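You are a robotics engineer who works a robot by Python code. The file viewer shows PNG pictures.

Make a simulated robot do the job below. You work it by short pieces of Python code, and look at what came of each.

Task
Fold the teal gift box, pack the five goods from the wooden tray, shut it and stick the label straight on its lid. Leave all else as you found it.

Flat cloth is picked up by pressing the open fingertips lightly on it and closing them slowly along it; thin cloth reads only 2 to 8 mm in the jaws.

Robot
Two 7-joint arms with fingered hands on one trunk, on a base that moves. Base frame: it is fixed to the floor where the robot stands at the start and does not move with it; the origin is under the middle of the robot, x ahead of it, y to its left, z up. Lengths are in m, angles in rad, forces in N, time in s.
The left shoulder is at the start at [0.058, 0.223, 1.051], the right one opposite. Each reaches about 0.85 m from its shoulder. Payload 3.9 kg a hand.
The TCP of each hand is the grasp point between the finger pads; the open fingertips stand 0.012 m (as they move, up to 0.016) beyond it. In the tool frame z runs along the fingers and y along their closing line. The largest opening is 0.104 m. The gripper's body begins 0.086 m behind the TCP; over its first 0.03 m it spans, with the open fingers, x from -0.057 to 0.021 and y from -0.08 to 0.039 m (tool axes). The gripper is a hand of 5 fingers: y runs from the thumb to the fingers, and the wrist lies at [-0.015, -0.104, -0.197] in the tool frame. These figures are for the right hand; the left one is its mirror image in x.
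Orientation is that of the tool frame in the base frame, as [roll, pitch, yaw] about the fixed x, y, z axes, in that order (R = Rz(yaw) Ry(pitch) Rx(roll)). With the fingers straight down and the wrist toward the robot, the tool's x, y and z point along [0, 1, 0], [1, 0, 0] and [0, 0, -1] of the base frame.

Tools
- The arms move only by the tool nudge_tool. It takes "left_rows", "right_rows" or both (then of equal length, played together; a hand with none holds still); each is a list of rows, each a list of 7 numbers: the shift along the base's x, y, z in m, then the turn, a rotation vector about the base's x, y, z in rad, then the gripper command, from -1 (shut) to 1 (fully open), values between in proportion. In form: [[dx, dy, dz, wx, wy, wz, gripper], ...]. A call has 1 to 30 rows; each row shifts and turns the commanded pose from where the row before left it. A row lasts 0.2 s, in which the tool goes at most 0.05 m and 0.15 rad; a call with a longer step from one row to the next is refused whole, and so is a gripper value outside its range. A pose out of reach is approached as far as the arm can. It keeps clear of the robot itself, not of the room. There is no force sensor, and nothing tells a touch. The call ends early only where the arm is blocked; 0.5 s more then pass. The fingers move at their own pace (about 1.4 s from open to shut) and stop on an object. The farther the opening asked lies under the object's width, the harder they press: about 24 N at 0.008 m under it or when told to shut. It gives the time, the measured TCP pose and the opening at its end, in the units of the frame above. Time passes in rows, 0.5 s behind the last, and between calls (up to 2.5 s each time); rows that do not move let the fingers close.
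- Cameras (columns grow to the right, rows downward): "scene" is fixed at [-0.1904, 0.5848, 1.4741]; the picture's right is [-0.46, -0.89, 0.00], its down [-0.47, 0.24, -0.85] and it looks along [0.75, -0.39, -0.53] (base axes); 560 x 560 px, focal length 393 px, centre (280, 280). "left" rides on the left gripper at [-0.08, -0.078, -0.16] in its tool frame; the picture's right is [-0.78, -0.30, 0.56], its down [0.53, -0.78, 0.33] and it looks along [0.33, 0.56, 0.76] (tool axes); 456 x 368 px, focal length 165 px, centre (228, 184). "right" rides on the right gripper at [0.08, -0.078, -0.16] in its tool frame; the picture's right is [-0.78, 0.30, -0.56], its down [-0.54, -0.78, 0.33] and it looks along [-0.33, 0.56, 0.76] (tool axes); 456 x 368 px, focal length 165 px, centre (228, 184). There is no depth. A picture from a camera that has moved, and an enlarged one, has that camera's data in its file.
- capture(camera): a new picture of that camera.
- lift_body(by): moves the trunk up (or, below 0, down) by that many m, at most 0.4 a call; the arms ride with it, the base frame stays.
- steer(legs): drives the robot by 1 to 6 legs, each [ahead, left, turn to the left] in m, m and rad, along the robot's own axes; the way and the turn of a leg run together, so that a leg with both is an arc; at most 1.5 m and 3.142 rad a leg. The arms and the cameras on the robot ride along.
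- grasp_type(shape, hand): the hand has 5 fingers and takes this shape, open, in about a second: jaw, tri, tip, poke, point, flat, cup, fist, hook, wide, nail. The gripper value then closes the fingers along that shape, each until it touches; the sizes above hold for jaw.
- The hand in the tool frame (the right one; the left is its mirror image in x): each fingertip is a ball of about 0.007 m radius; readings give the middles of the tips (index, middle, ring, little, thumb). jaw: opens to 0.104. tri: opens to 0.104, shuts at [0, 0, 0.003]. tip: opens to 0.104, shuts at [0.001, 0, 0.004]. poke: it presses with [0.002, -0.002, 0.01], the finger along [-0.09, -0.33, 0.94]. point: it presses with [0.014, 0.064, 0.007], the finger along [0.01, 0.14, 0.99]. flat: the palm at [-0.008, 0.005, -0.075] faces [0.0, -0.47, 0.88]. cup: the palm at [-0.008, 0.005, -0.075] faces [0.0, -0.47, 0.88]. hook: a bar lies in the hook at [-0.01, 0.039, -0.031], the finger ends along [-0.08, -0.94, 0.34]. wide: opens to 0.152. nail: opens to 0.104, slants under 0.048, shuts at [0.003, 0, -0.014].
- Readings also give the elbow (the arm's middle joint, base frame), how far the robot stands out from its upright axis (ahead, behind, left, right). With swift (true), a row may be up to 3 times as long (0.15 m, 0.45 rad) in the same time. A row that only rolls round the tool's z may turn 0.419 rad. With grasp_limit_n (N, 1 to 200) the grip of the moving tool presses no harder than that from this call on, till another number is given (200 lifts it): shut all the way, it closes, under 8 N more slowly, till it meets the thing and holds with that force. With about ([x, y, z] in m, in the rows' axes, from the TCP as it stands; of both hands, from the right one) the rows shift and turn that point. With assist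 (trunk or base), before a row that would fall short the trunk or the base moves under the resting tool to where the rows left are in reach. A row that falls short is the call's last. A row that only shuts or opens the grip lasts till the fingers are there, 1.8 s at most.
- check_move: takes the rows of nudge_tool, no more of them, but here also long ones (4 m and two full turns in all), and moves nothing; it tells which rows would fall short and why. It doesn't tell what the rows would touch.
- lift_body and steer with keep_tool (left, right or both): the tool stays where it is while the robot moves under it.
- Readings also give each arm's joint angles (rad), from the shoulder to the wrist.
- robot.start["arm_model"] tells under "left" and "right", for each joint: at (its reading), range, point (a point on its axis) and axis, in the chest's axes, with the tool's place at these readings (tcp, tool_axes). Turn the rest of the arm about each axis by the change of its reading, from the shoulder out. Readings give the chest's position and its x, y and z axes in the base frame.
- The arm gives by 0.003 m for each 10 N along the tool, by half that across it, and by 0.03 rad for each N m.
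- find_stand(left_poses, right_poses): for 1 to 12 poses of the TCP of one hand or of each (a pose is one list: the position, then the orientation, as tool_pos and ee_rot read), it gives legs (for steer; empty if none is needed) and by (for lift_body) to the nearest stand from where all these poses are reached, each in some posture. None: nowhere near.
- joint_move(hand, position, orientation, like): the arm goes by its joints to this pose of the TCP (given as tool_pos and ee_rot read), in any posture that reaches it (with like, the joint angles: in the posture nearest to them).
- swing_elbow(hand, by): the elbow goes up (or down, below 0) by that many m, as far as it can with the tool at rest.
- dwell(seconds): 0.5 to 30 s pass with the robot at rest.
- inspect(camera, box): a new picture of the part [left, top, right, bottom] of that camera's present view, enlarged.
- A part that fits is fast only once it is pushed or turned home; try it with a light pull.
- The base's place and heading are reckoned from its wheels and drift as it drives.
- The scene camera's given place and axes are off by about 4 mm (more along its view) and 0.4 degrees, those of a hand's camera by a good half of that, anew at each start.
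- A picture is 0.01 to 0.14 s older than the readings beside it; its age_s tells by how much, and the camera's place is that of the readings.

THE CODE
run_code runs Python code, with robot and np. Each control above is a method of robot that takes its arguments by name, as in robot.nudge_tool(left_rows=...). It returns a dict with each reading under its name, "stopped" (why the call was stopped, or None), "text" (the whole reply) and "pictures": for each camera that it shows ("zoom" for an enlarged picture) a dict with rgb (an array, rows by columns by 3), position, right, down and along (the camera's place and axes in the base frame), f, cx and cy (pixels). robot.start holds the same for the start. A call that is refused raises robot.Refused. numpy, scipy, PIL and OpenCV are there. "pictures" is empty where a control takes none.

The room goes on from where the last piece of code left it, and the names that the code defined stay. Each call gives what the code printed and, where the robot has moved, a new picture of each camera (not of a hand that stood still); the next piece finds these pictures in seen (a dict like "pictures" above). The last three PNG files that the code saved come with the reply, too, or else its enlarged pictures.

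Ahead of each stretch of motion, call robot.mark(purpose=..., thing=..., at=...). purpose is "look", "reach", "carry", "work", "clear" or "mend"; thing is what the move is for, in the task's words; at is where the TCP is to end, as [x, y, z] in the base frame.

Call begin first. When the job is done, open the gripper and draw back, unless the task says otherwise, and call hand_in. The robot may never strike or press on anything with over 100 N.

Request:
begin()

```text
The code runs in /workdir/runs/start0.
time_s: 0.0
left_tool_pos: [0.5019, -0.0352, 0.9387]
left_ee_rot: [-3.14, -0.002, 1.571]
left_width: 0.1037
left_shape: jaw
left_fingertips: [[-0.006, 0.058, 0.0025], [0.0109, 0.0587, 0.004], [0.0286, 0.0601, 0.0008], [0.0436, 0.0563, -0.0186], [-0.0004, -0.0588, 0.0017]]
left_joint angles: [1.482, 0.103, -1.014, 1.794, 0.681, -2.011, 1.208]
left_elbow: [0.3793, 0.2431, 0.9771]
right_tool_pos: [0.3687, -0.403, 0.9445]
right_ee_rot: [-3.14, -0.001, 1.568]
right_width: 0.1037
right_shape: jaw
right_fingertips: [[0.0061, 0.0576, 0.0028], [-0.0108, 0.0586, 0.0044], [-0.0279, 0.059, 0.0001], [-0.0429, 0.0574, -0.0191], [-0.0001, -0.0593, 0.0026]]
right_joint angles: [0.784, 2.115, -0.557, 2.295, 1.67, -0.794, 0.532]
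right_elbow: [-0.0224, -0.506, 1.19]
trunk travel left (down, up): [-0.175, 0.216]
robot x, y, heading: [0.0012, -0.0005, -0.003]
stands out: [0.579, 0.424, 0.306, 0.587]
chest position: [0.0194, -0.0016, 1.0566]
chest axes: [[0.9859, 0.0003, -0.1675], [0.0, 1.0, 0.002], [0.1675, -0.002, 0.9859]]
at 0 s; pictures: scene, right, left
```

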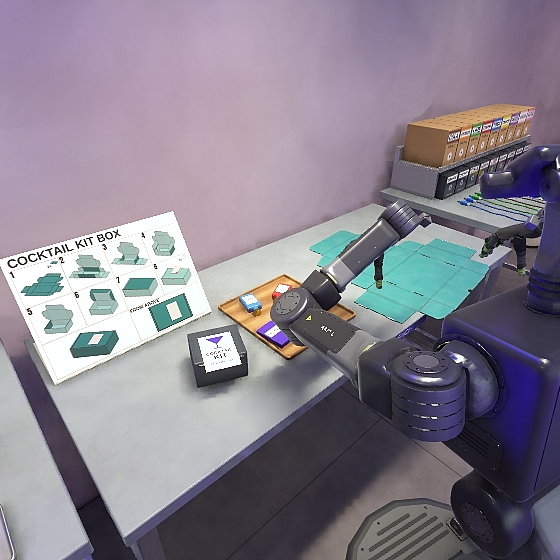

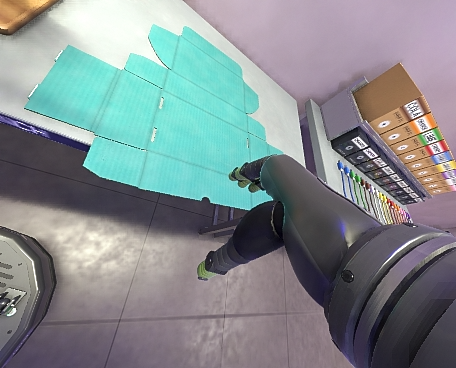

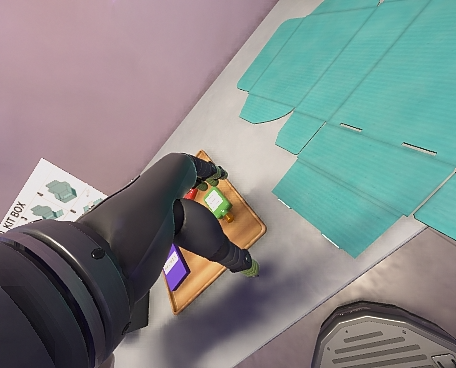

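```python
import numpy as np, json
from PIL import Image
print(robot.start.keys())
for k,v in robot.start.items():
    if k not in ('pictures','text'): print(k, v)
for k,v in robot.start['pictures'].items():
    print(k,{a:b for a,b in v.items() if a!='rgb'})
r=robot.inspect(camera='scene',box=[0,200,220,400])
print({a:b for a,b in r['pictures']['zoom'].items() if a!='rgb'}, r['pictures']['zoom']['rgb'].shape)
```

```text
dict_keys(['stopped', 'text', 'time_s', 'left_tool_pos', 'left_ee_rot', 'left_width', 'left_shape', 'left_fingertips', 'left_joint angles', 'left_elbow', 'right_tool_pos', 'right_ee_rot', 'right_width', 'right_shape', 'right_fingertips', 'right_joint angles', 'right_elbow', 'trunk travel left (down, up)', 'robot x, y, heading', 'stands out', 'chest position', 'chest axes', 'pictures', 'arm_model'])
stopped None
time_s 0.0
left_tool_pos [0.5019, -0.0352, 0.9387]
left_ee_rot [-3.14, -0.002, 1.571]
left_width 0.1037
left_shape jaw
left_fingertips [[-0.006, 0.058, 0.0025], [0.0109, 0.0587, 0.004], [0.0286, 0.0601, 0.0008], [0.0436, 0.0563, -0.0186], [-0.0004, -0.0588, 0.0017]]
left_joint angles [1.482, 0.103, -1.014, 1.794, 0.681, -2.011, 1.208]
left_elbow [0.3793, 0.2431, 0.9771]
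right_tool_pos [0.3687, -0.403, 0.9445]
right_ee_rot [-3.14, -0.001, 1.568]
right_width 0.1037
right_shape jaw
right_fingertips [[0.0061, 0.0576, 0.0028], [-0.0108, 0.0586, 0.0044], [-0.0279, 0.059, 0.0001], [-0.0429, 0.0574, -0.0191], [-0.0001, -0.0593, 0.0026]]
right_joint angles [0.784, 2.115, -0.557, 2.295, 1.67, -0.794, 0.532]
right_elbow [-0.0224, -0.506, 1.19]
trunk travel left (down, up) [-0.175, 0.216]
robot x, y, heading [0.0012, -0.0005, -0.003]
stands out [0.579, 0.424, 0.306, 0.587]
chest position [0.0194, -0.0016, 1.0566]
chest axes [[0.9859, 0.0003, -0.1675], [0.0, 1.0, 0.002], [0.1675, -0.002, 0.9859]]
arm_model {'left': {'at': [1.48196, 0.10315, -1.01316, 1.7935, 0.68033, -2.00992, 1.20864], 'range': [[-1.15192, 2.96706], [-0.40143, 2.56563], [-2.56563, 2.56563], [0.03491, 2.51327], [-2.86234, 2.86234], [-2.00713, 2.00713], [-3.00197, 3.00197]], 'point': [[0.039, 0.1556, 0.0002], [0.039, 0.2252, 0.0001], [0.1364, 0.2352, -0.0085], [0.3663, 0.2419, -0.0182], [0.3776, 0.1584, 0.0335], [0.3593, -0.0153, 0.1419], [0.3993, -0.0154, 0.1042]], 'axis': [[-0.0003, -1.0, 0.002], [0.0878, 0.0019, 0.9961], [-0.9909, -0.1025, 0.0875], [-0.0203, -0.528, -0.849], [0.0889, 0.8449, -0.5275], [-0.6422, -0.3562, -0.6787], [-0.7269, 0.0021, 0.6867]], 'slides': [False, False, False, False, False, False, False], 'tcp': [0.4953, -0.0309, -0.035], 'tool_axes': [[0.0002, 1.0, -0.003], [0.9859, 0.0003, 0.1673], [0.1673, -0.0029, -0.9859]]}, 'right': {'at': [0.78348, 2.11621, -0.55693, 2.29528, 1.67115, -0.79482, 0.53215], 'range': [[-1.15192, 2.96706], [-0.40143, 2.56563], [-2.56563, 2.56563], [0.03491, 2.51327], [-2.86234, 2.86234], [-2.00713, 2.00713], [-3.00197, 3.00197]], 'point': [[0.0389, -0.1514, 0.0008], [0.0388, -0.2209, 0.0009], [0.0028, -0.3049, 0.0372], [-0.0629, -0.5062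, 0.1274], [0.034, -0.4877, 0.1333], [0.2256, -0.4135, 0.1262], [0.2656, -0.4137, 0.0884]], 'axis': [[-0.0003, -1.0, 0.002], [-0.7078, -0.0012, -0.7064], [-0.3667, -0.8541, 0.3689], [-0.1385, 0.4422, 0.8862], [0.932, 0.3608, -0.0344], [0.3472, -0.8613, 0.371], [0.7272, -0.0026, -0.6865]], 'slides': [False, False, False, False, False, False, False], 'tcp': [0.3617, -0.3991, -0.0508], 'tool_axes': [[0.0013, 1.0, -0.0023], [0.9859, -0.0009, 0.1676], [0.1676, -0.0025, -0.9859]]}}
scene {'position': array([-0.1904,  0.5848,  1.4741]), 'right': array([-0.4634, -0.8862,  0.    ]), 'down': array([-0.4679,  0.2447, -0.8492]), 'along': array([ 0.7526, -0.3935, -0.528 ]), 'f': 392.6, 'cx': 280.0, 'cy': 280.0, 'age_s': 0.102}
right {'position': array([ 0.2907, -0.3206,  1.1044]), 'right': array([ 0.2959, -0.7774,  0.5551]), 'down': array([-0.7784, -0.5331, -0.3316]), 'along': array([ 0.5538, -0.3339, -0.7629]), 'f': 165.0, 'cx': 228.0, 'cy': 184.0, 'age_s': 0.044}
left {'position': array([ 0.4236, -0.1158,  1.098 ]), 'right': array([-0.2966, -0.7755, -0.5573]), 'down': array([-0.777 ,  0.5353, -0.3313]), 'along': array([ 0.5552,  0.3347, -0.7613]), 'f': 165.0, 'cx': 228.0, 'cy': 184.0, 'age_s': 0.035}
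{'position': array([-0.1904,  0.5848,  1.4741]), 'right': array([-0.4634, -0.8862,  0.    ]), 'down': array([-0.4679,  0.2447, -0.8492]), 'along': array([ 0.7526, -0.3935, -0.528 ]), 'f': 999.4, 'cx': 712.7, 'cy': 229.1, 'age_s': 0.102} (560, 560, 3)
at 0 s; pictures: 002_zoom.png
```

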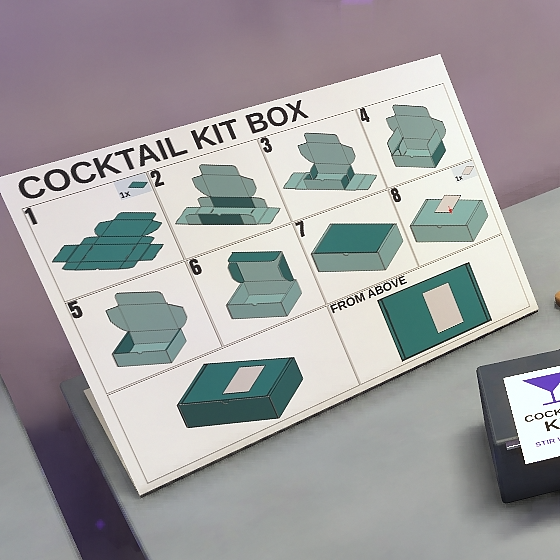

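```python
def Z(cam,box,name=None):
    r=robot.inspect(camera=cam,box=[int(b) for b in box])
    p=r['pictures']['zoom']
    if name: Image.fromarray(p['rgb']).save(name)
    return p
Z('scene',[5,250,95,340],'a.png');Z('scene',[65,230,155,320],'b.png');Z('scene',[115,222,205,312],'c.png')
```

```text
at 0 s; pictures: a.png, b.png, c.png
```

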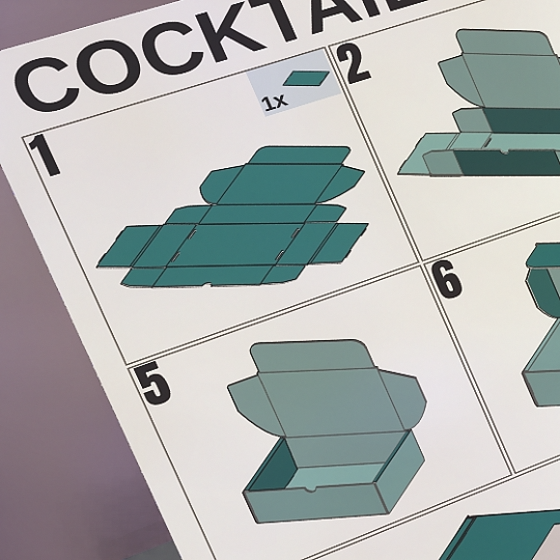

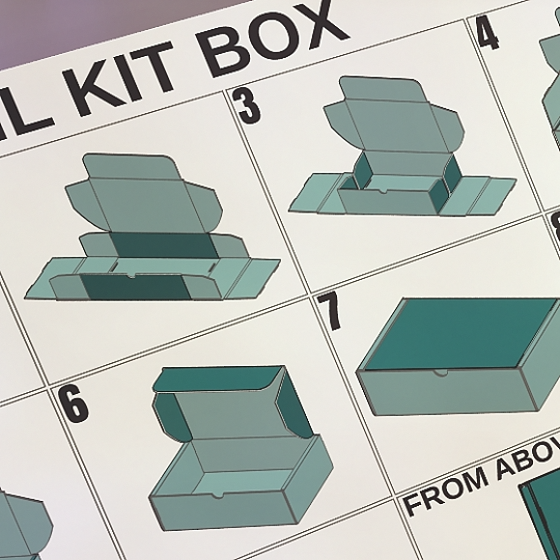

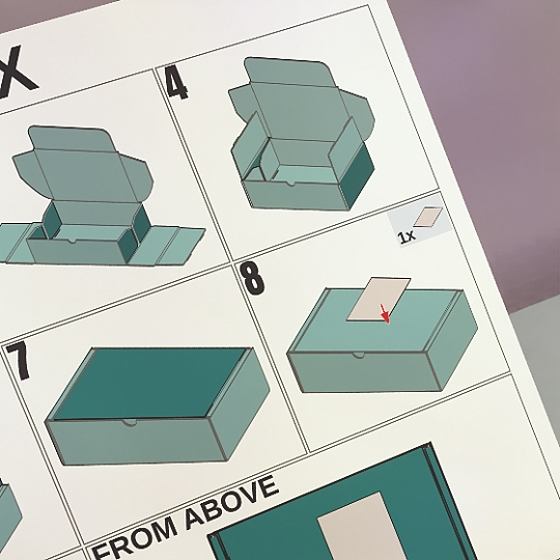

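```python
Z('scene',[35,275,125,365],'a.png');Z('scene',[115,260,205,350],'b.png');Z('scene',[300,195,520,345],'c.png')
```

```text
at 0 s; pictures: a.png, b.png, c.png
```

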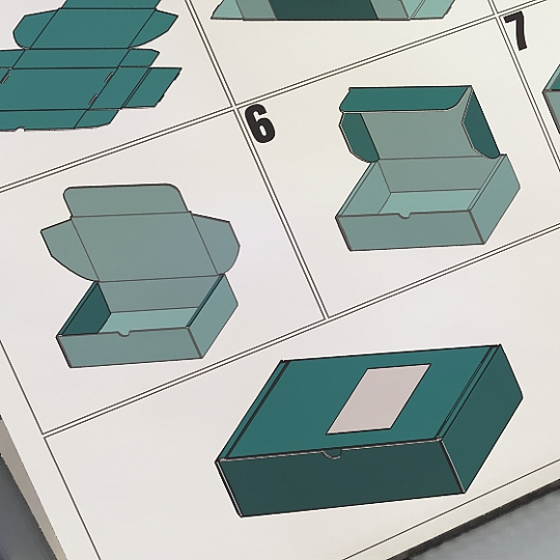

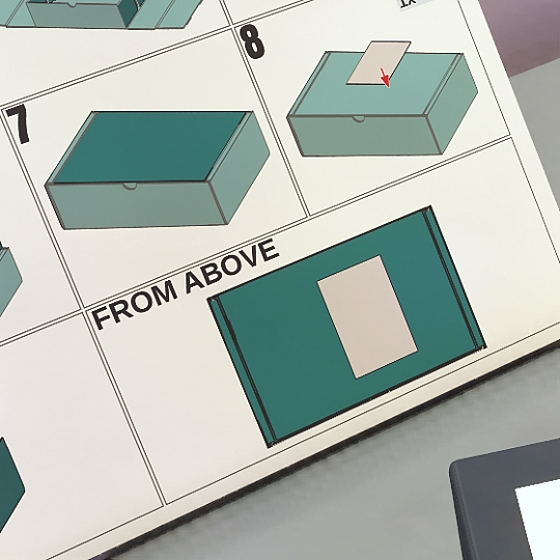

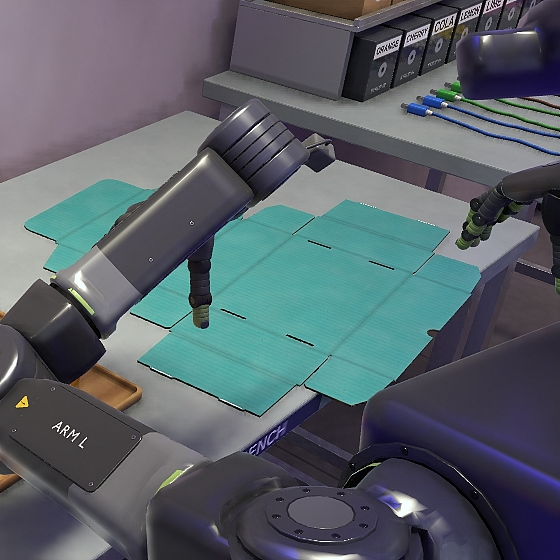

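```python
Z('scene',[175,260,325,410],'a.png');Z('right',[10,10,290,236],'b.png');Z('left',[216,0,456,270],'c.png')
```

```text
at 0 s; pictures: a.png, b.png, c.png
```

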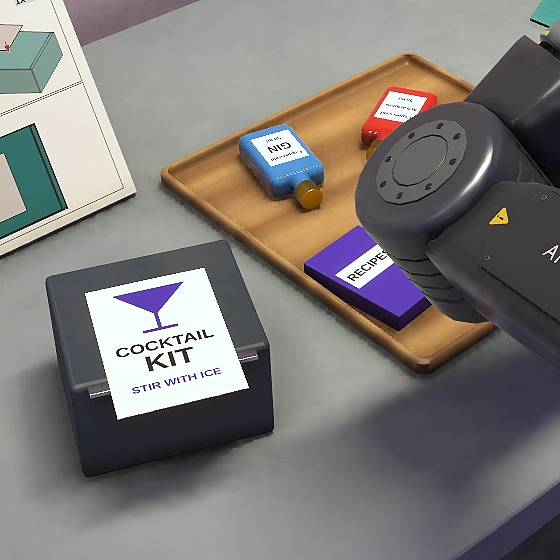

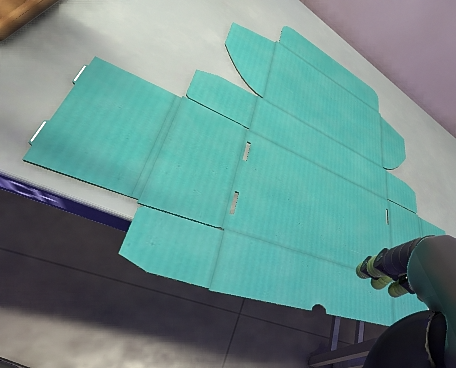

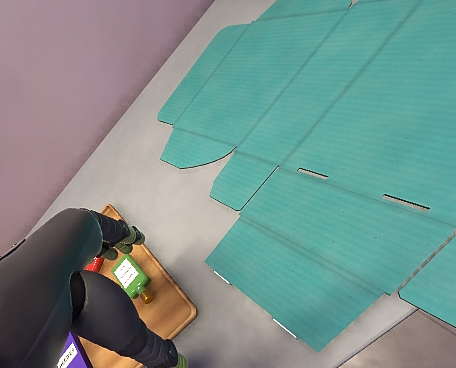

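```python
import cv2
def ray(p,u,v):
    d=p['along']+p['right']*(u-p['cx'])/p['f']+p['down']*(v-p['cy'])/p['f']
    return np.array(p['position']),d/np.linalg.norm(d)
def onz(p,u,v,z):
    o,d=ray(p,u,v); return o+d*(z-o[2])/d[2]
def proj(p,X):
    X=np.atleast_2d(np.array(X,float))-p['position']
    a=X@p['along']
    return np.stack([p['cx']+p['f']*(X@p['right'])/a,p['cy']+p['f']*(X@p['down'])/a],-1)
def tri(obs):
    A=np.zeros((3,3));b=np.zeros(3)
    for p,u,v in obs:
        o,d=ray(p,u,v);M=np.eye(3)-np.outer(d,d);A+=M;b+=M@o
    X=np.linalg.solve(A,b)
    return X,[np.round(proj(p,X)[0]-[u,v],1) for p,u,v in obs]
zs=Z('scene',[340,255,460,335],'a.png');zr=Z('right',[10,30,170,190],'b.png');zl=Z('left',[260,110,456,270],'c.png')
for p in (zs,zr,zl): print(p['rgb'].shape,p['f'],p['cx'],p['cy'])
```

```text
(560, 560, 3) 1832.2 -280.0 210.0
(368, 456, 3) 379.4 524.4 354.2
(368, 456, 3) 379.4 -68.4 170.2
at 0 s; pictures: a.png, b.png, c.png
```

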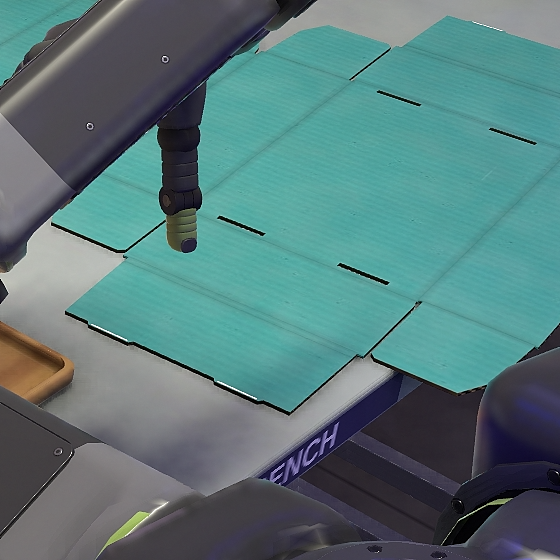

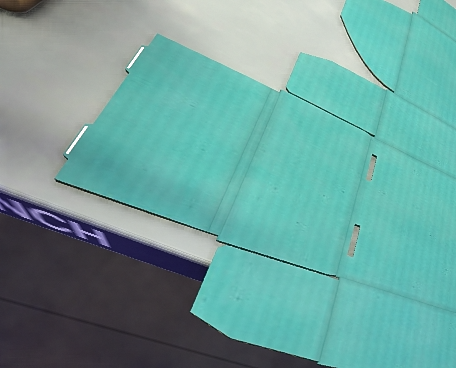

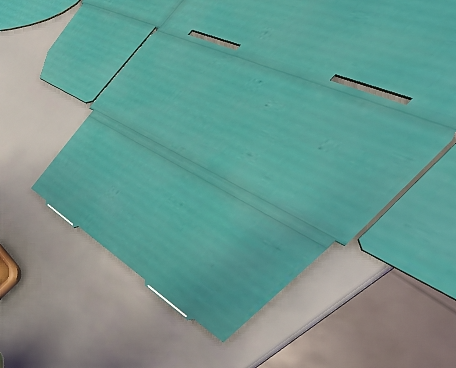

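```python
pts={'innerL_back':[(65,312),(157,34),(32,188)],
'innerL_front':[(289,411),(55,180),(224,342)],
'slotLb':[(241,226),(372,167),(215,39)],
'slotLf':[(364,274),(354,240),(371,89)],
'earLf':[(371,353),None,(359,238)],
}
for k,v in pts.items():
    obs=[(p,*q) for p,q in zip((zs,zr,zl),v) if q]
    print(k,*tri(obs))
    if v[1]: print('   hands only',*tri(obs[1:]))
```

```text
innerL_back [ 0.56681278 -0.06241614  0.79621179] [array([ 0. , -4.4]), array([2.8, 5.5]), array([-2.6,  2.2])]
   hands only [ 0.56203672 -0.0665471   0.80573289] [array([ 1.3, -0.1]), array([0.1, 1. ])]
innerL_front [ 0.41830687 -0.11719605  0.79762285] [array([ 1.8, -3.1]), array([3.7, 4.3]), array([-6. ,  1.5])]
   hands only [ 0.41727606 -0.11977743  0.80505759] [array([ 2.4, -0.1]), array([0.1, 1.8])]
slotLb [ 0.59309394 -0.23305333  0.79786785] [array([ 1.4, -5.1]), array([0.7, 3.2]), array([-5.,  4.])]
   hands only [ 0.58821948 -0.23327223  0.80643538] [array([ 0.6, -0.3]), array([0.1, 0.8])]
slotLf [ 0.50810838 -0.26375871  0.7985922 ] [array([ 1.2, -5. ]), array([0.8, 3. ]), array([-7.5,  4.3])]
   hands only [ 0.50556932 -0.26342974  0.806203  ] [array([ 0.8, -0.3]), array([0.1, 1.2])]
earLf [ 0.44210406 -0.20836409  0.79152601] [array([ 2.7, -0.1]), array([-4.3, -0.7])]
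at 0 s; pictures: none, as the robot has not moved
```

```python
def rect(p,z,x0,x1,y0,y1,res=0.001,grid=0.05):
    # picture: up = +x, left = +y
    xs=np.arange(x1,x0,-res); ys=np.arange(y1,y0,-res)
    Y,X=np.meshgrid(ys,xs)
    P=np.stack([X,Y,np.full_like(X,z)],-1).reshape(-1,3)
    uv=proj(p,P).reshape(X.shape+(2,)).astype(np.float32)
    a=((P-p['position'])@p['along']).reshape(X.shape)
    im=cv2.remap(np.ascontiguousarray(p['rgb']),uv[...,0]-0.5,uv[...,1]-0.5,cv2.INTER_CUBIC)
    im[a<=0]=0
    return im
def gridim(im,x0,x1,y0,y1,res,grid=0.05):
    im=im.copy(); ov=im.copy()
    for x in np.arange(np.ceil(x0/grid)*grid,x1,grid):
        r=int(round((x1-x)/res)); cv2.line(ov,(0,r),(im.shape[1],r),(255,255,0),1)
    for y in np.arange(np.ceil(y0/grid)*grid,y1,grid):
        c=int(round((y1-y)/res)); cv2.line(ov,(c,0),(c,im.shape[0]),(255,255,0),1)
    im=cv2.addWeighted(im,0.7,ov,0.3,0)
    for x in np.arange(np.ceil(x0/grid)*grid,x1,grid):
        r=int(round((x1-x)/res)); cv2.putText(im,'%.2f'%x,(2,r-2),0,0.4,(255,0,0),1)
    for y in np.arange(np.ceil(y0/grid)*grid,y1,grid):
        c=int(round((y1-y)/res)); cv2.putText(im,'%.2f'%y,(c+2,12),0,0.4,(255,0,0),1)
    return im
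def mosaic(cam,z,x0,x1,y0,y1,res,tiles):
    out=None
    for b in tiles:
        p=Z(cam,b)
        im=rect(p,z,x0,x1,y0,y1,res)
        m=rect({**p,'rgb':np.pad(np.full((p['rgb'].shape[0]-8,p['rgb'].shape[1]-8,3),255,np.uint8),((4,4),(4,4),(0,0)))},z,x0,x1,y0,y1,res)[...,0]>250
        if out is None: out=np.zeros_like(im)
        out[m]=im[m]
    return out
def tiles(W,H,w,h,x0=0,y0=0):
    T=[]
    for y in np.arange(y0,H-8,h-8):
        for x in np.arange(x0,W-8,w-8):
            xx=min(x,W-w);yy=min(y,H-h);T.append([xx,yy,xx+w,yy+h])
    return T
B=(0.30,0.95,-0.70,0.0)
mr=mosaic('right',0.805,*B,0.0007,tiles(320,230,114,92))
ml=mosaic('left',0.805,*B,0.0007,tiles(456,276,114,92,216,0))
ms=mosaic('scene',0.798,*B,0.0007,tiles(510,340,100,100,300,220))
for n,m in zip('abc',(mr,ml,ms)): Image.fromarray(gridim(m,*B,0.0007)).save(n+'.png')
```

```text
at 0 s; pictures: a.png, b.png, c.png
```

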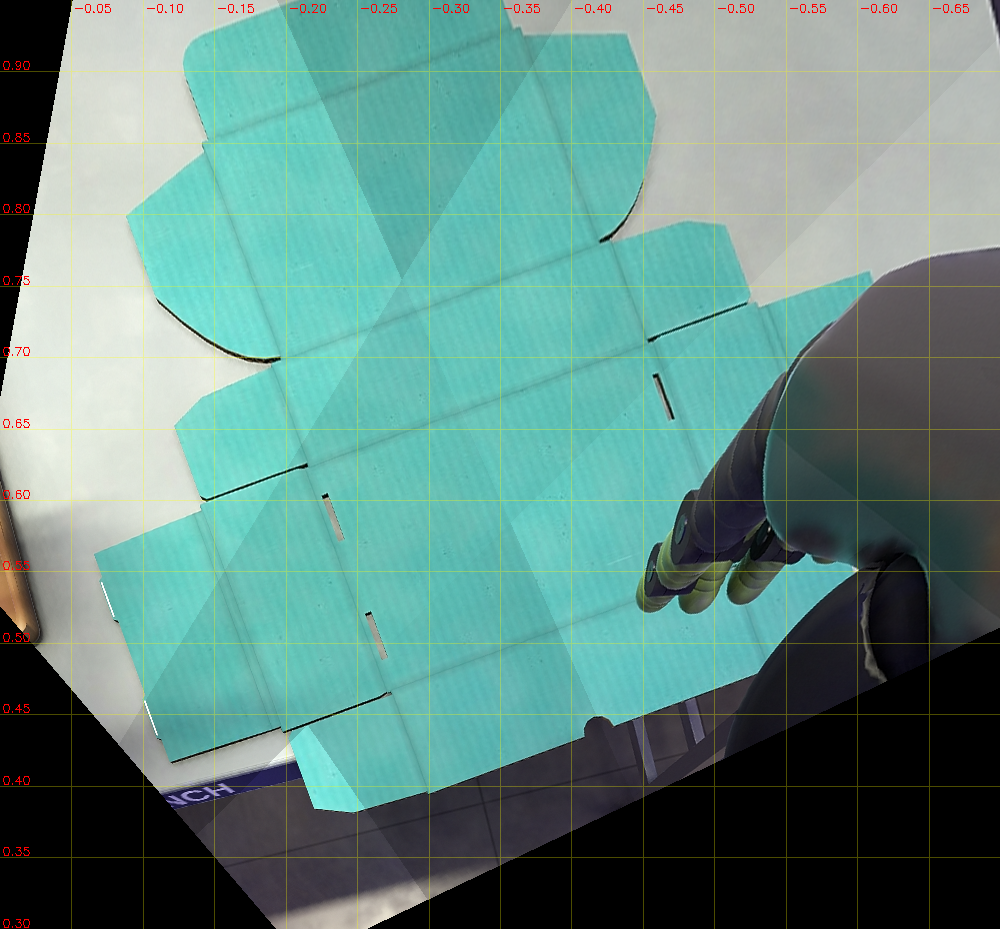

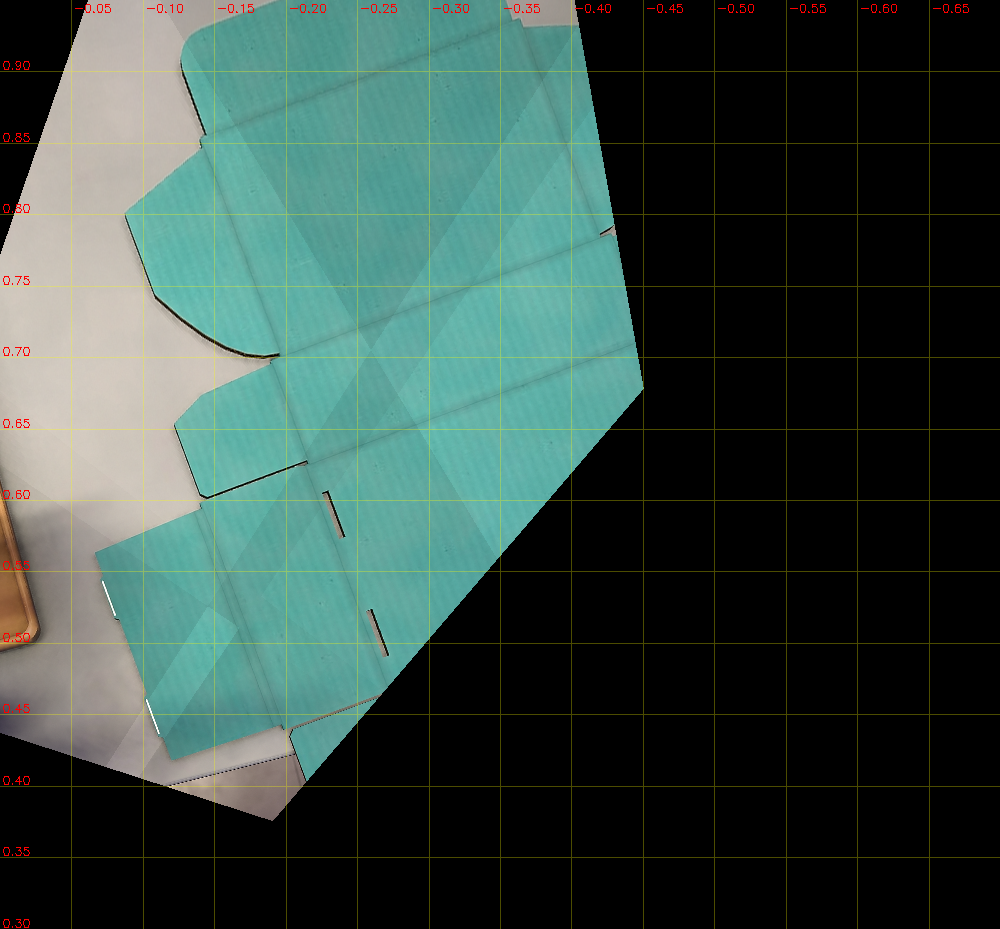

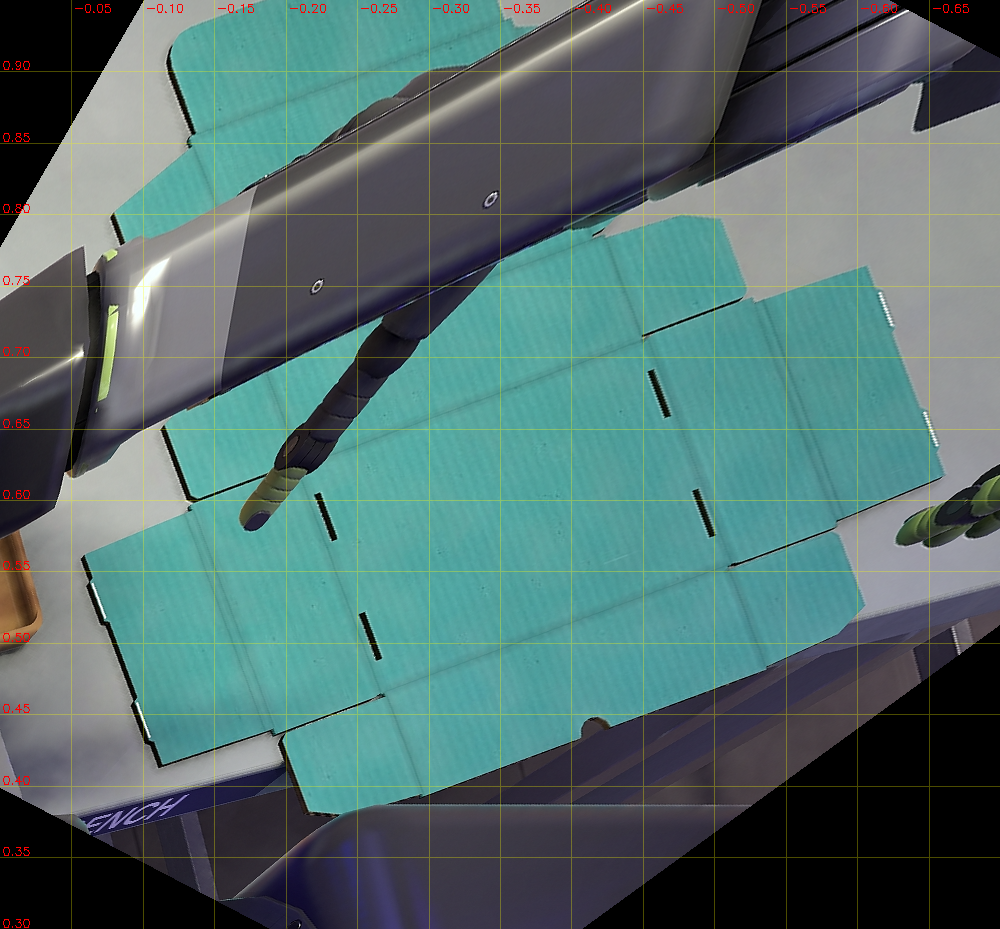

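```python
Z('right',[180,150,294,290],'a.png');Z('scene',[465,200,560,295],'b.png');Z('scene',[345,255,425,335],'c.png')
```

```text
at 0 s; pictures: a.png, b.png, c.png
```

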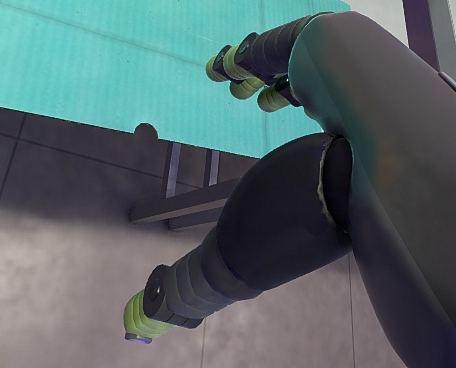

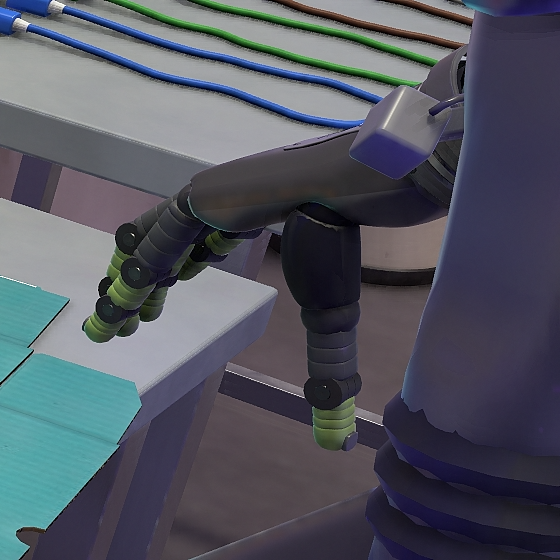

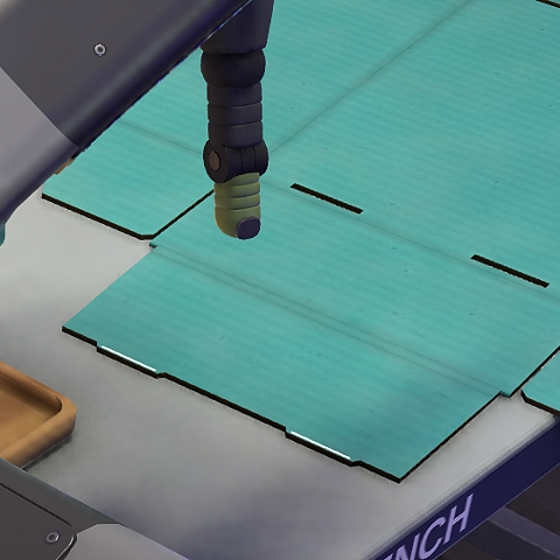

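```python
def rectf(p,O,U,V,u0,u1,v0,v1,res):
    us=np.arange(u1,u0,-res); vs=np.arange(v1,v0,-res)
    Vv,Uu=np.meshgrid(vs,us)
    P=(np.array(O)+Uu[...,None]*np.array(U)+Vv[...,None]*np.array(V)).reshape(-1,3)
    uv=proj(p,P).reshape(Uu.shape+(2,)).astype(np.float32)
    a=((P-p['position'])@p['along']).reshape(Uu.shape)
    im=cv2.remap(np.ascontiguousarray(p['rgb']),uv[...,0]-0.5,uv[...,1]-0.5,cv2.INTER_CUBIC)
    H,W=p['rgb'].shape[:2]
    m=(a>0)&(uv[...,0]>2)&(uv[...,0]<W-2)&(uv[...,1]>2)&(uv[...,1]<H-2)
    im[~m]=0
    return im,m
def mosf(ps,O,U,V,B,res):
    out=None
    for p in ps:
        im,m=rectf(p,O,U,V,*B,res)
        if out is None: out=np.zeros_like(im)
        out[m]=im[m]
    return out
R0=[Z('right',b) for b in tiles(320,230,114,92)]
L0=[Z('left',b) for b in tiles(456,368,114,92,120,0)]
S0=[Z('scene',b) for b in tiles(560,420,100,100,0,190)]
th=np.radians(20.0);U=np.array([np.cos(th),np.sin(th),0]);V=np.array([-np.sin(th),np.cos(th),0])
Bq=(-0.2,0.45,-0.33,0.33)
Image.fromarray(gridim(mosf(R0,[0.589,-0.363,0.806],U,V,Bq,0.0005),*Bq,0.0005)).save('a.png')
Bw=(0.1,1.25,-1.0,0.9)
Image.fromarray(gridim(mosf([robot.start['pictures']['scene']]+S0,[0,0,0.795],[1,0,0],[0,1,0],Bw,0.0015),*Bw,0.0015,0.1)).save('b.png')
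```

```text
at 0 s; pictures: a.png, b.png
```

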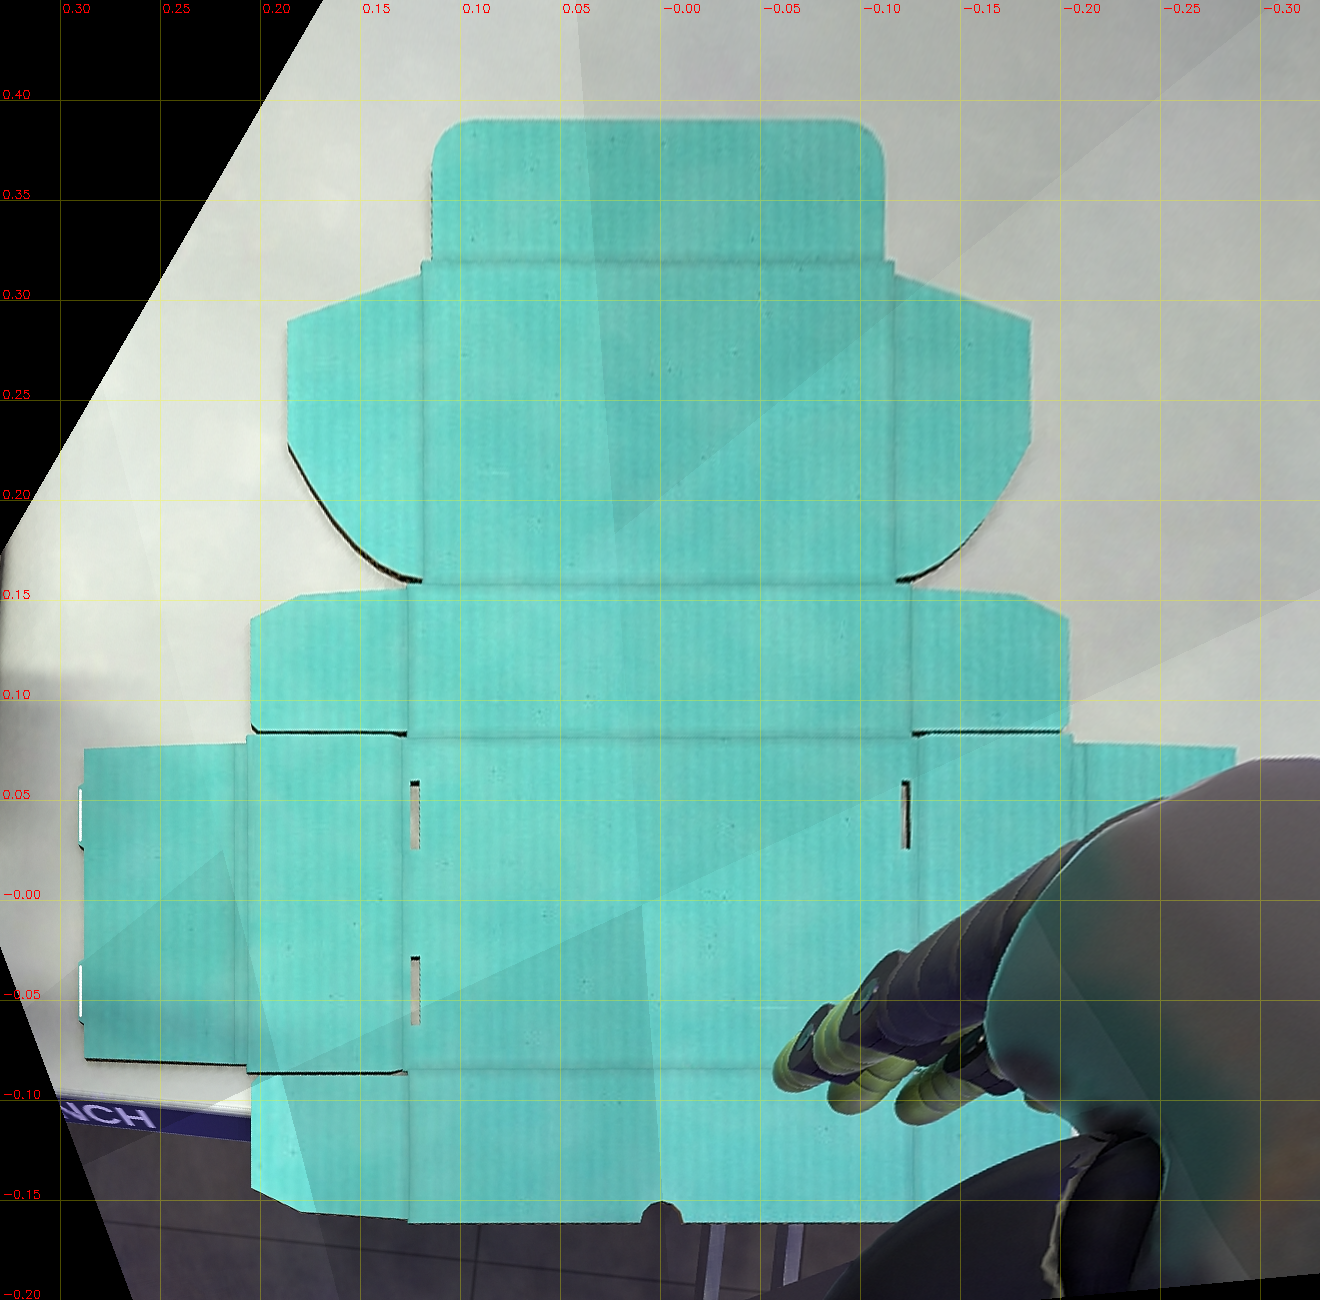

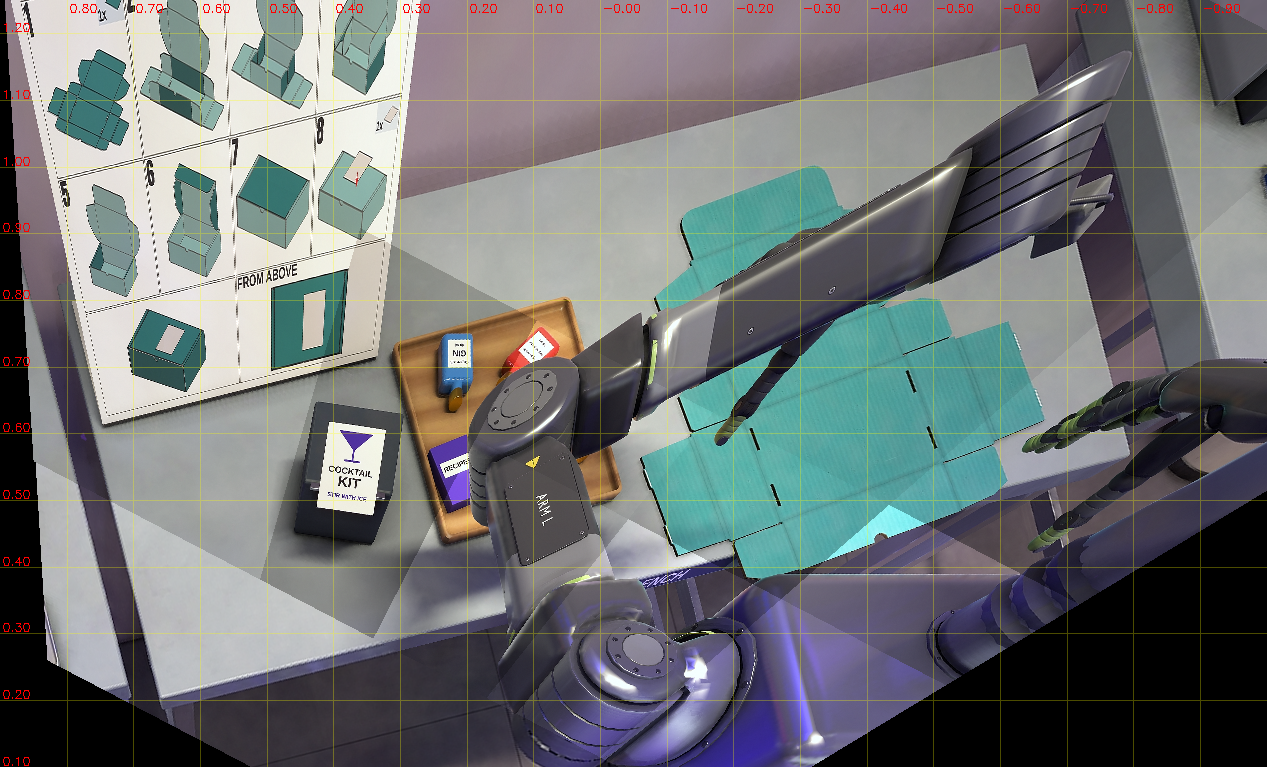

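```python
Z('scene',[370,80,560,300],'a.png');Z('right',[280,40,456,260],'b.png')
Bw=(-0.3,1.4,-2.2,0.2)
im=mosf([robot.start['pictures']['scene']]+S0,[0,0,0.795],[1,0,0],[0,1,0],Bw,0.003)
im2=mosf([robot.start['pictures']['right']],[0,0,0.80],[1,0,0],[0,1,0],Bw,0.003)
Image.fromarray(np.vstack([gridim(im,*Bw,0.003,0.2),gridim(im2,*Bw,0.003,0.2)])).save('c.png')
```

```text
at 0 s; pictures: a.png, b.png, c.png
```

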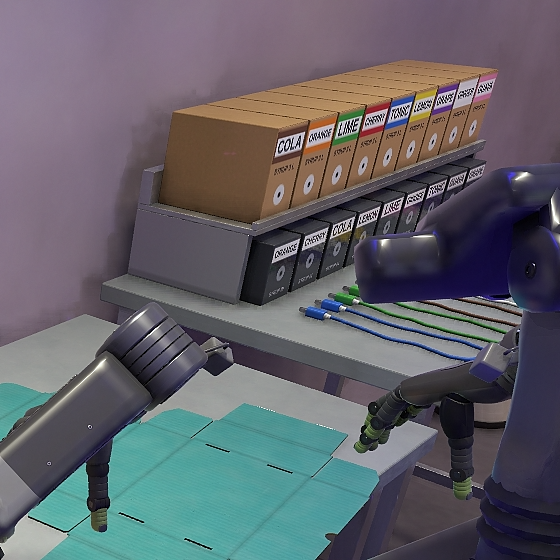

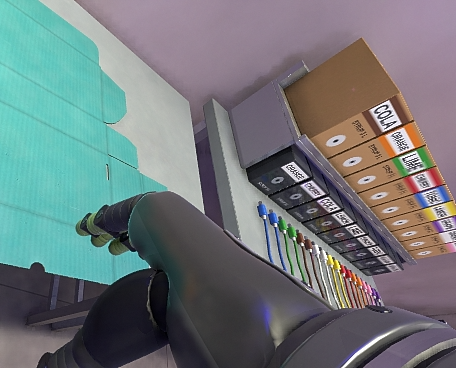

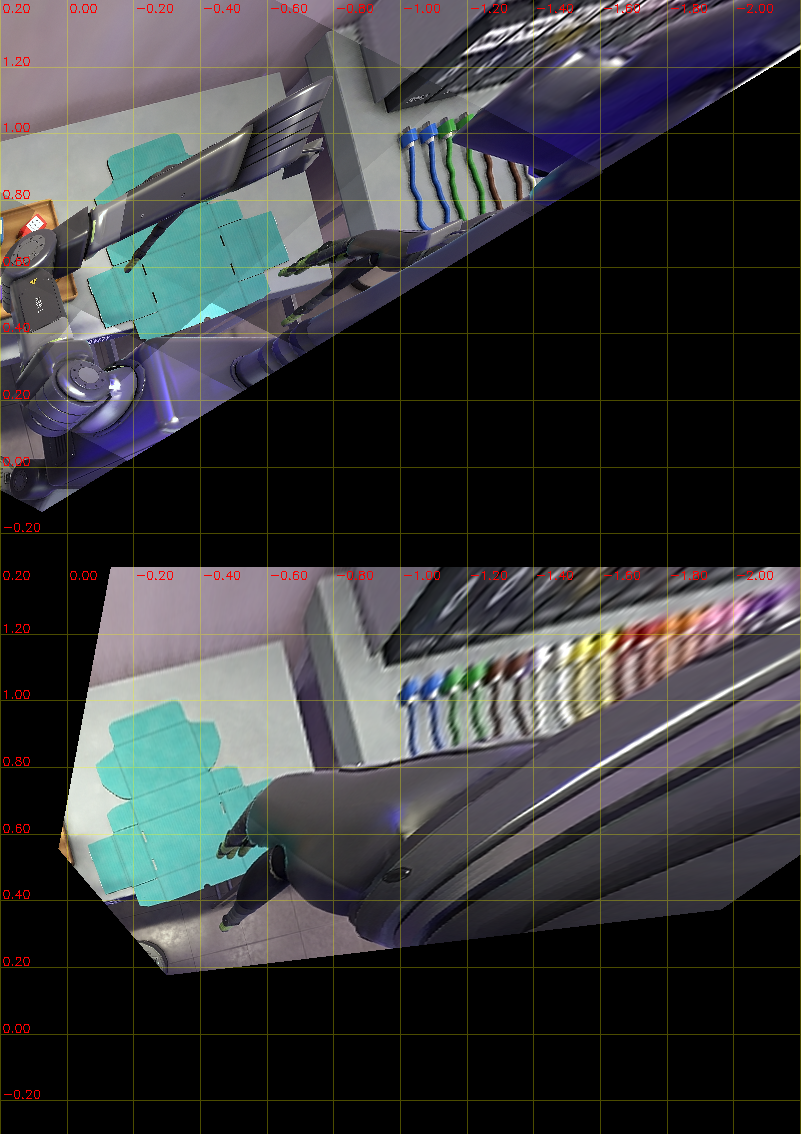

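```python
from scipy.spatial.transform import Rotation as Rot
from scipy.optimize import least_squares
AM=robot.start['arm_model']
def fk_chest(h,q,full=False):
    m=AM[h];R=np.eye(3);t=np.zeros(3);P=[];AX=[]
    for i in range(7):
        a=np.array(m['axis'][i]);a=a/np.linalg.norm(a);p=np.array(m['point'][i])
        P.append(R@p+t);AX.append(R@a)
        Ri=Rot.from_rotvec(a*(q[i]-m['at'][i])).as_matrix()
        t=R@(p-Ri@p)+t;R=R@Ri
    T=R@np.array(m['tcp'])+t;A=R@np.array(m['tool_axes']).T
    return (T,A,np.array(P),np.array(AX)) if full else (T,A)
def ik_chest(h,p,Rm,q0,iters=60,pull=None):
    rng=np.array(AM[h]['range']);q=np.array(q0,float)
    for it in range(iters):
        T,A,P,AX=fk_chest(h,q,True)
        e=np.r_[p-T,0.3*Rot.from_matrix(Rm@A.T).as_rotvec()]
        J=np.vstack([np.cross(AX,T-P).T,0.3*AX.T])
        w=np.ones(7)
        for k in range(3):
            Jw=J*w;dq=w*(Jw.T@np.linalg.solve(Jw@Jw.T+1e-4*np.eye(6),e))
            bad=((q+dq<rng[:,0])&(q<=rng[:,0]+1e-6))|((q+dq>rng[:,1])&(q>=rng[:,1]-1e-6))
            if not bad.any():break
            w[bad]=0
        n=np.abs(dq).max()
        if n>0.3:dq*=0.3/n
        q=np.clip(q+dq,rng[:,0],rng[:,1])
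        if np.linalg.norm(e)<3e-4:break
    return q,np.linalg.norm(e)
# analytic swivel scan: elbow angle range that is feasible
def swivel_scan(h,p,Rm,n=24):
    out=[]
    rng=np.array(AM[h]['range']);rs=np.random.RandomState(0)
    for k in range(n):
        q0=rng[:,0]+(rng[:,1]-rng[:,0])*(0.15+0.7*rs.rand(7))
        q,e=ik_chest(h,p,Rm,q0)
        if e<1e-3: out.append((q,fk_chest(h,q,True)[2][3]))
    return out
CH=np.array(robot.start['chest axes']).T;CP=np.array(robot.start['chest position'])
for h in ('left','right'):
    T,A,P,AX=fk_chest(h,robot.start[h+'_joint angles'],True)
    print(h,CP+CH@T,np.round(CP+P@CH.T,3))
    T,A,P,AX=fk_chest(h,np.zeros(7),True);print('zero',np.round(P,3),np.round(AX,2),np.round(A,2))
import inspect as _i
print([m for m in dir(robot) if not m.startswith('_')])
```

```text
left [ 0.5014624  -0.03220084  0.93878903] [[ 0.058  0.154  1.051]
 [ 0.058  0.224  1.051]
 [ 0.152  0.234  1.026]
 [ 0.377  0.24   0.978]
 [ 0.397  0.157  1.027]
 [ 0.397 -0.017  1.136]
 [ 0.43  -0.017  1.092]]
zero [[ 0.039  0.156  0.   ]
 [ 0.039  0.225  0.   ]
 [ 0.039  0.225 -0.098]
 [ 0.059  0.224 -0.328]
 [ 0.039  0.224 -0.424]
 [ 0.04   0.224 -0.63 ]
 [ 0.04   0.224 -0.685]] [[-0. -1.  0.]
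 [ 1. -0.  0.]
 [-0.  0.  1.]
 [-0. -1.  0.]
 [-0.  0.  1.]
 [-0. -1.  0.]
 [-0.  0.  1.]] [[ 0.   0.8 -0.6]
 [ 1.  -0.  -0. ]
 [-0.  -0.6 -0.8]]
right [ 0.3679287  -0.40037259  0.94524945] [[ 0.058 -0.153  1.051]
 [ 0.058 -0.222  1.051]
 [ 0.028 -0.307  1.092]
 [-0.021 -0.508  1.191]
 [ 0.075 -0.49   1.181]
 [ 0.263 -0.415  1.142]
 [ 0.296 -0.415  1.098]]
zero [[ 0.039 -0.151  0.001]
 [ 0.039 -0.221  0.001]
 [ 0.039 -0.221 -0.097]
 [ 0.059 -0.222 -0.327]
 [ 0.039 -0.222 -0.423]
 [ 0.039 -0.222 -0.629]
 [ 0.039 -0.222 -0.684]] [[-0. -1.  0.]
 [-1.  0. -0.]
 [ 0. -0. -1.]
 [-0. -1.  0.]
 [ 0. -0. -1.]
 [-0. -1.  0.]
 [ 0. -0. -1.]] [[ 0.   0.8 -0.6]
 [ 1.  -0.  -0. ]
 [-0.  -0.6 -0.8]]
['Refused', 'start']
at 0 s; pictures: none, as the robot has not moved
```

```python
import time
sp=robot.start['pictures']['scene']
print('floor thing',onz(sp,535,245,0.0),onz(sp,535,245,0.3))
print('base front',[np.round(onz(robot.start['pictures']['right'],u,v,0.25),3) for u,v in [(52,270),(50,310),(35,240),(10,228),(20,350)]])
print('base front',[np.round(onz(robot.start['pictures']['left'],u,v,0.25),3) for u,v in [(330,315),(360,302),(410,308),(312,360)]])
Z('right',[192,246,232,286],'a.png');Z('left',[230,246,272,286],'b.png');Z('scene',[505,252,535,282],'c.png')
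```

```text
floor thing [ 1.41743232 -2.64475368  0.        ] [ 1.09021592 -1.98749426  0.3       ]
base front [array([ 0.197, -0.199,  0.25 ]), array([ 0.1  , -0.269,  0.25 ]), array([ 0.259, -0.1  ,  0.25 ]), array([ 0.267, -0.024,  0.25 ]), array([ 0.004, -0.268,  0.25 ])]
base front [array([0.272, 0.058, 0.25 ]), array([ 0.284, -0.059,  0.25 ]), array([ 0.238, -0.178,  0.25 ]), array([0.166, 0.194, 0.25 ])]
at 0 s; pictures: a.png, b.png, c.png
```

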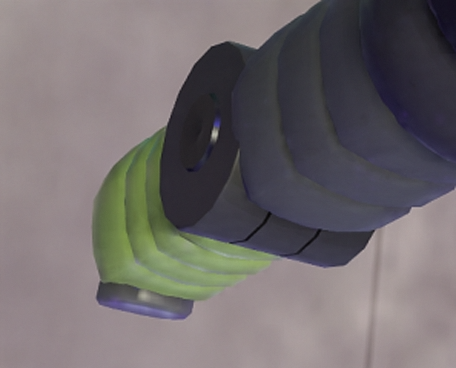

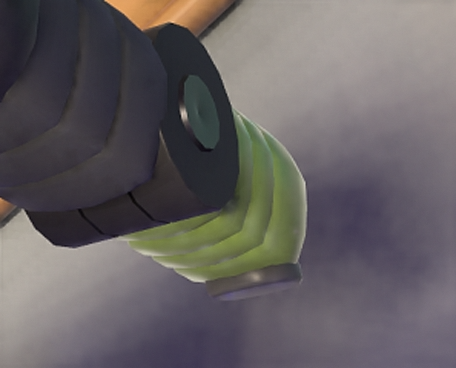

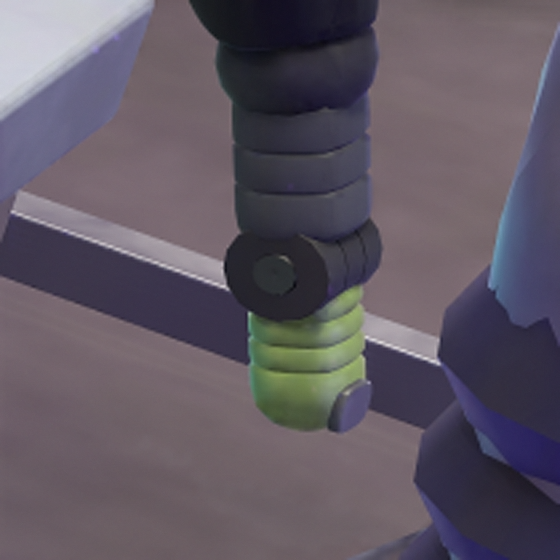

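```python
ST={k:v for k,v in robot.start.items() if k not in('pictures','text')}
PIC={}
def upd(r):
    for k,v in r.items():
        if k not in('pictures','text'): ST[k]=v
    for k,v in r.get('pictures',{}).items(): PIC[k]=v
    if r.get('stopped'): print('STOPPED:',r['stopped'])
    return r
def meas(h): return np.array(ST[h+'_tool_pos']),Rot.from_euler('xyz',ST[h+'_ee_rot']).as_matrix()
def leg_to(x,y,hd):
    x0,y0,h0=ST['robot x, y, heading'];t=hd-h0
    d=np.array([[np.cos(h0),np.sin(h0)],[-np.sin(h0),np.cos(h0)]])@np.array([x-x0,y-y0])
    M=np.eye(2) if abs(t)<1e-4 else np.array([[np.sin(t),-(1-np.cos(t))],[1-np.cos(t),np.sin(t)]])/t
    a=np.linalg.solve(M,d);return [float(a[0]),float(a[1]),float(t)]
O=np.array([0.589,-0.363,0.803])-0.0015*U
tgt=O[:2]-0.53*U[:2]
lg=leg_to(*tgt,th);print(tgt,lg)
robot.mark(purpose='reach',thing='teal gift box blank',at=[0.575,-0.42,0.94])
r=upd(robot.steer(legs=[lg]));print(r['text'])
```

```text
[ 0.08955337 -0.54478371] [-0.006710346544932076, -0.5542257715949506, 0.3520658503988659]
time_s: 4.0
left_tool_pos: [0.5763, -0.4182, 0.9369]
left_ee_rot: [-3.139, -0.003, 1.92]
left_width: 0.1037
left_shape: jaw
left_fingertips: [[-0.006, 0.058, 0.0025], [0.0109, 0.0587, 0.004], [0.0286, 0.0601, 0.0008], [0.0436, 0.0563, -0.0186], [-0.0004, -0.0588, 0.0017]]
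left_joint angles: [1.482, 0.101, -1.014, 1.792, 0.681, -2.011, 1.208]
left_elbow: [0.364, -0.2026, 0.9796]
right_tool_pos: [0.5747, -0.81, 0.942]
right_ee_rot: [-3.14, -0.004, 1.917]
right_width: 0.1037
right_shape: jaw
right_fingertips: [[0.0061, 0.0576, 0.0028], [-0.0108, 0.0586, 0.0044], [-0.0279, 0.059, 0.0001], [-0.0429, 0.0574, -0.0191], [-0.0001, -0.0593, 0.0026]]
right_joint angles: [0.784, 2.115, -0.559, 2.293, 1.674, -0.794, 0.531]
right_elbow: [0.2469, -1.0441, 1.1909]
trunk travel left (down, up): [-0.175, 0.216]
robot x, y, heading: [0.0899, -0.5563, 0.349]
stands out: [0.579, 0.424, 0.305, 0.588]
chest position: [0.1115, -0.5511, 1.0565]
chest axes: [[0.9262, 0.3378, -0.1674], [-0.3422, 0.9396, 0.0024], [0.1582, 0.0551, 0.9859]]
at 4 s; pictures: scene, right, left
```

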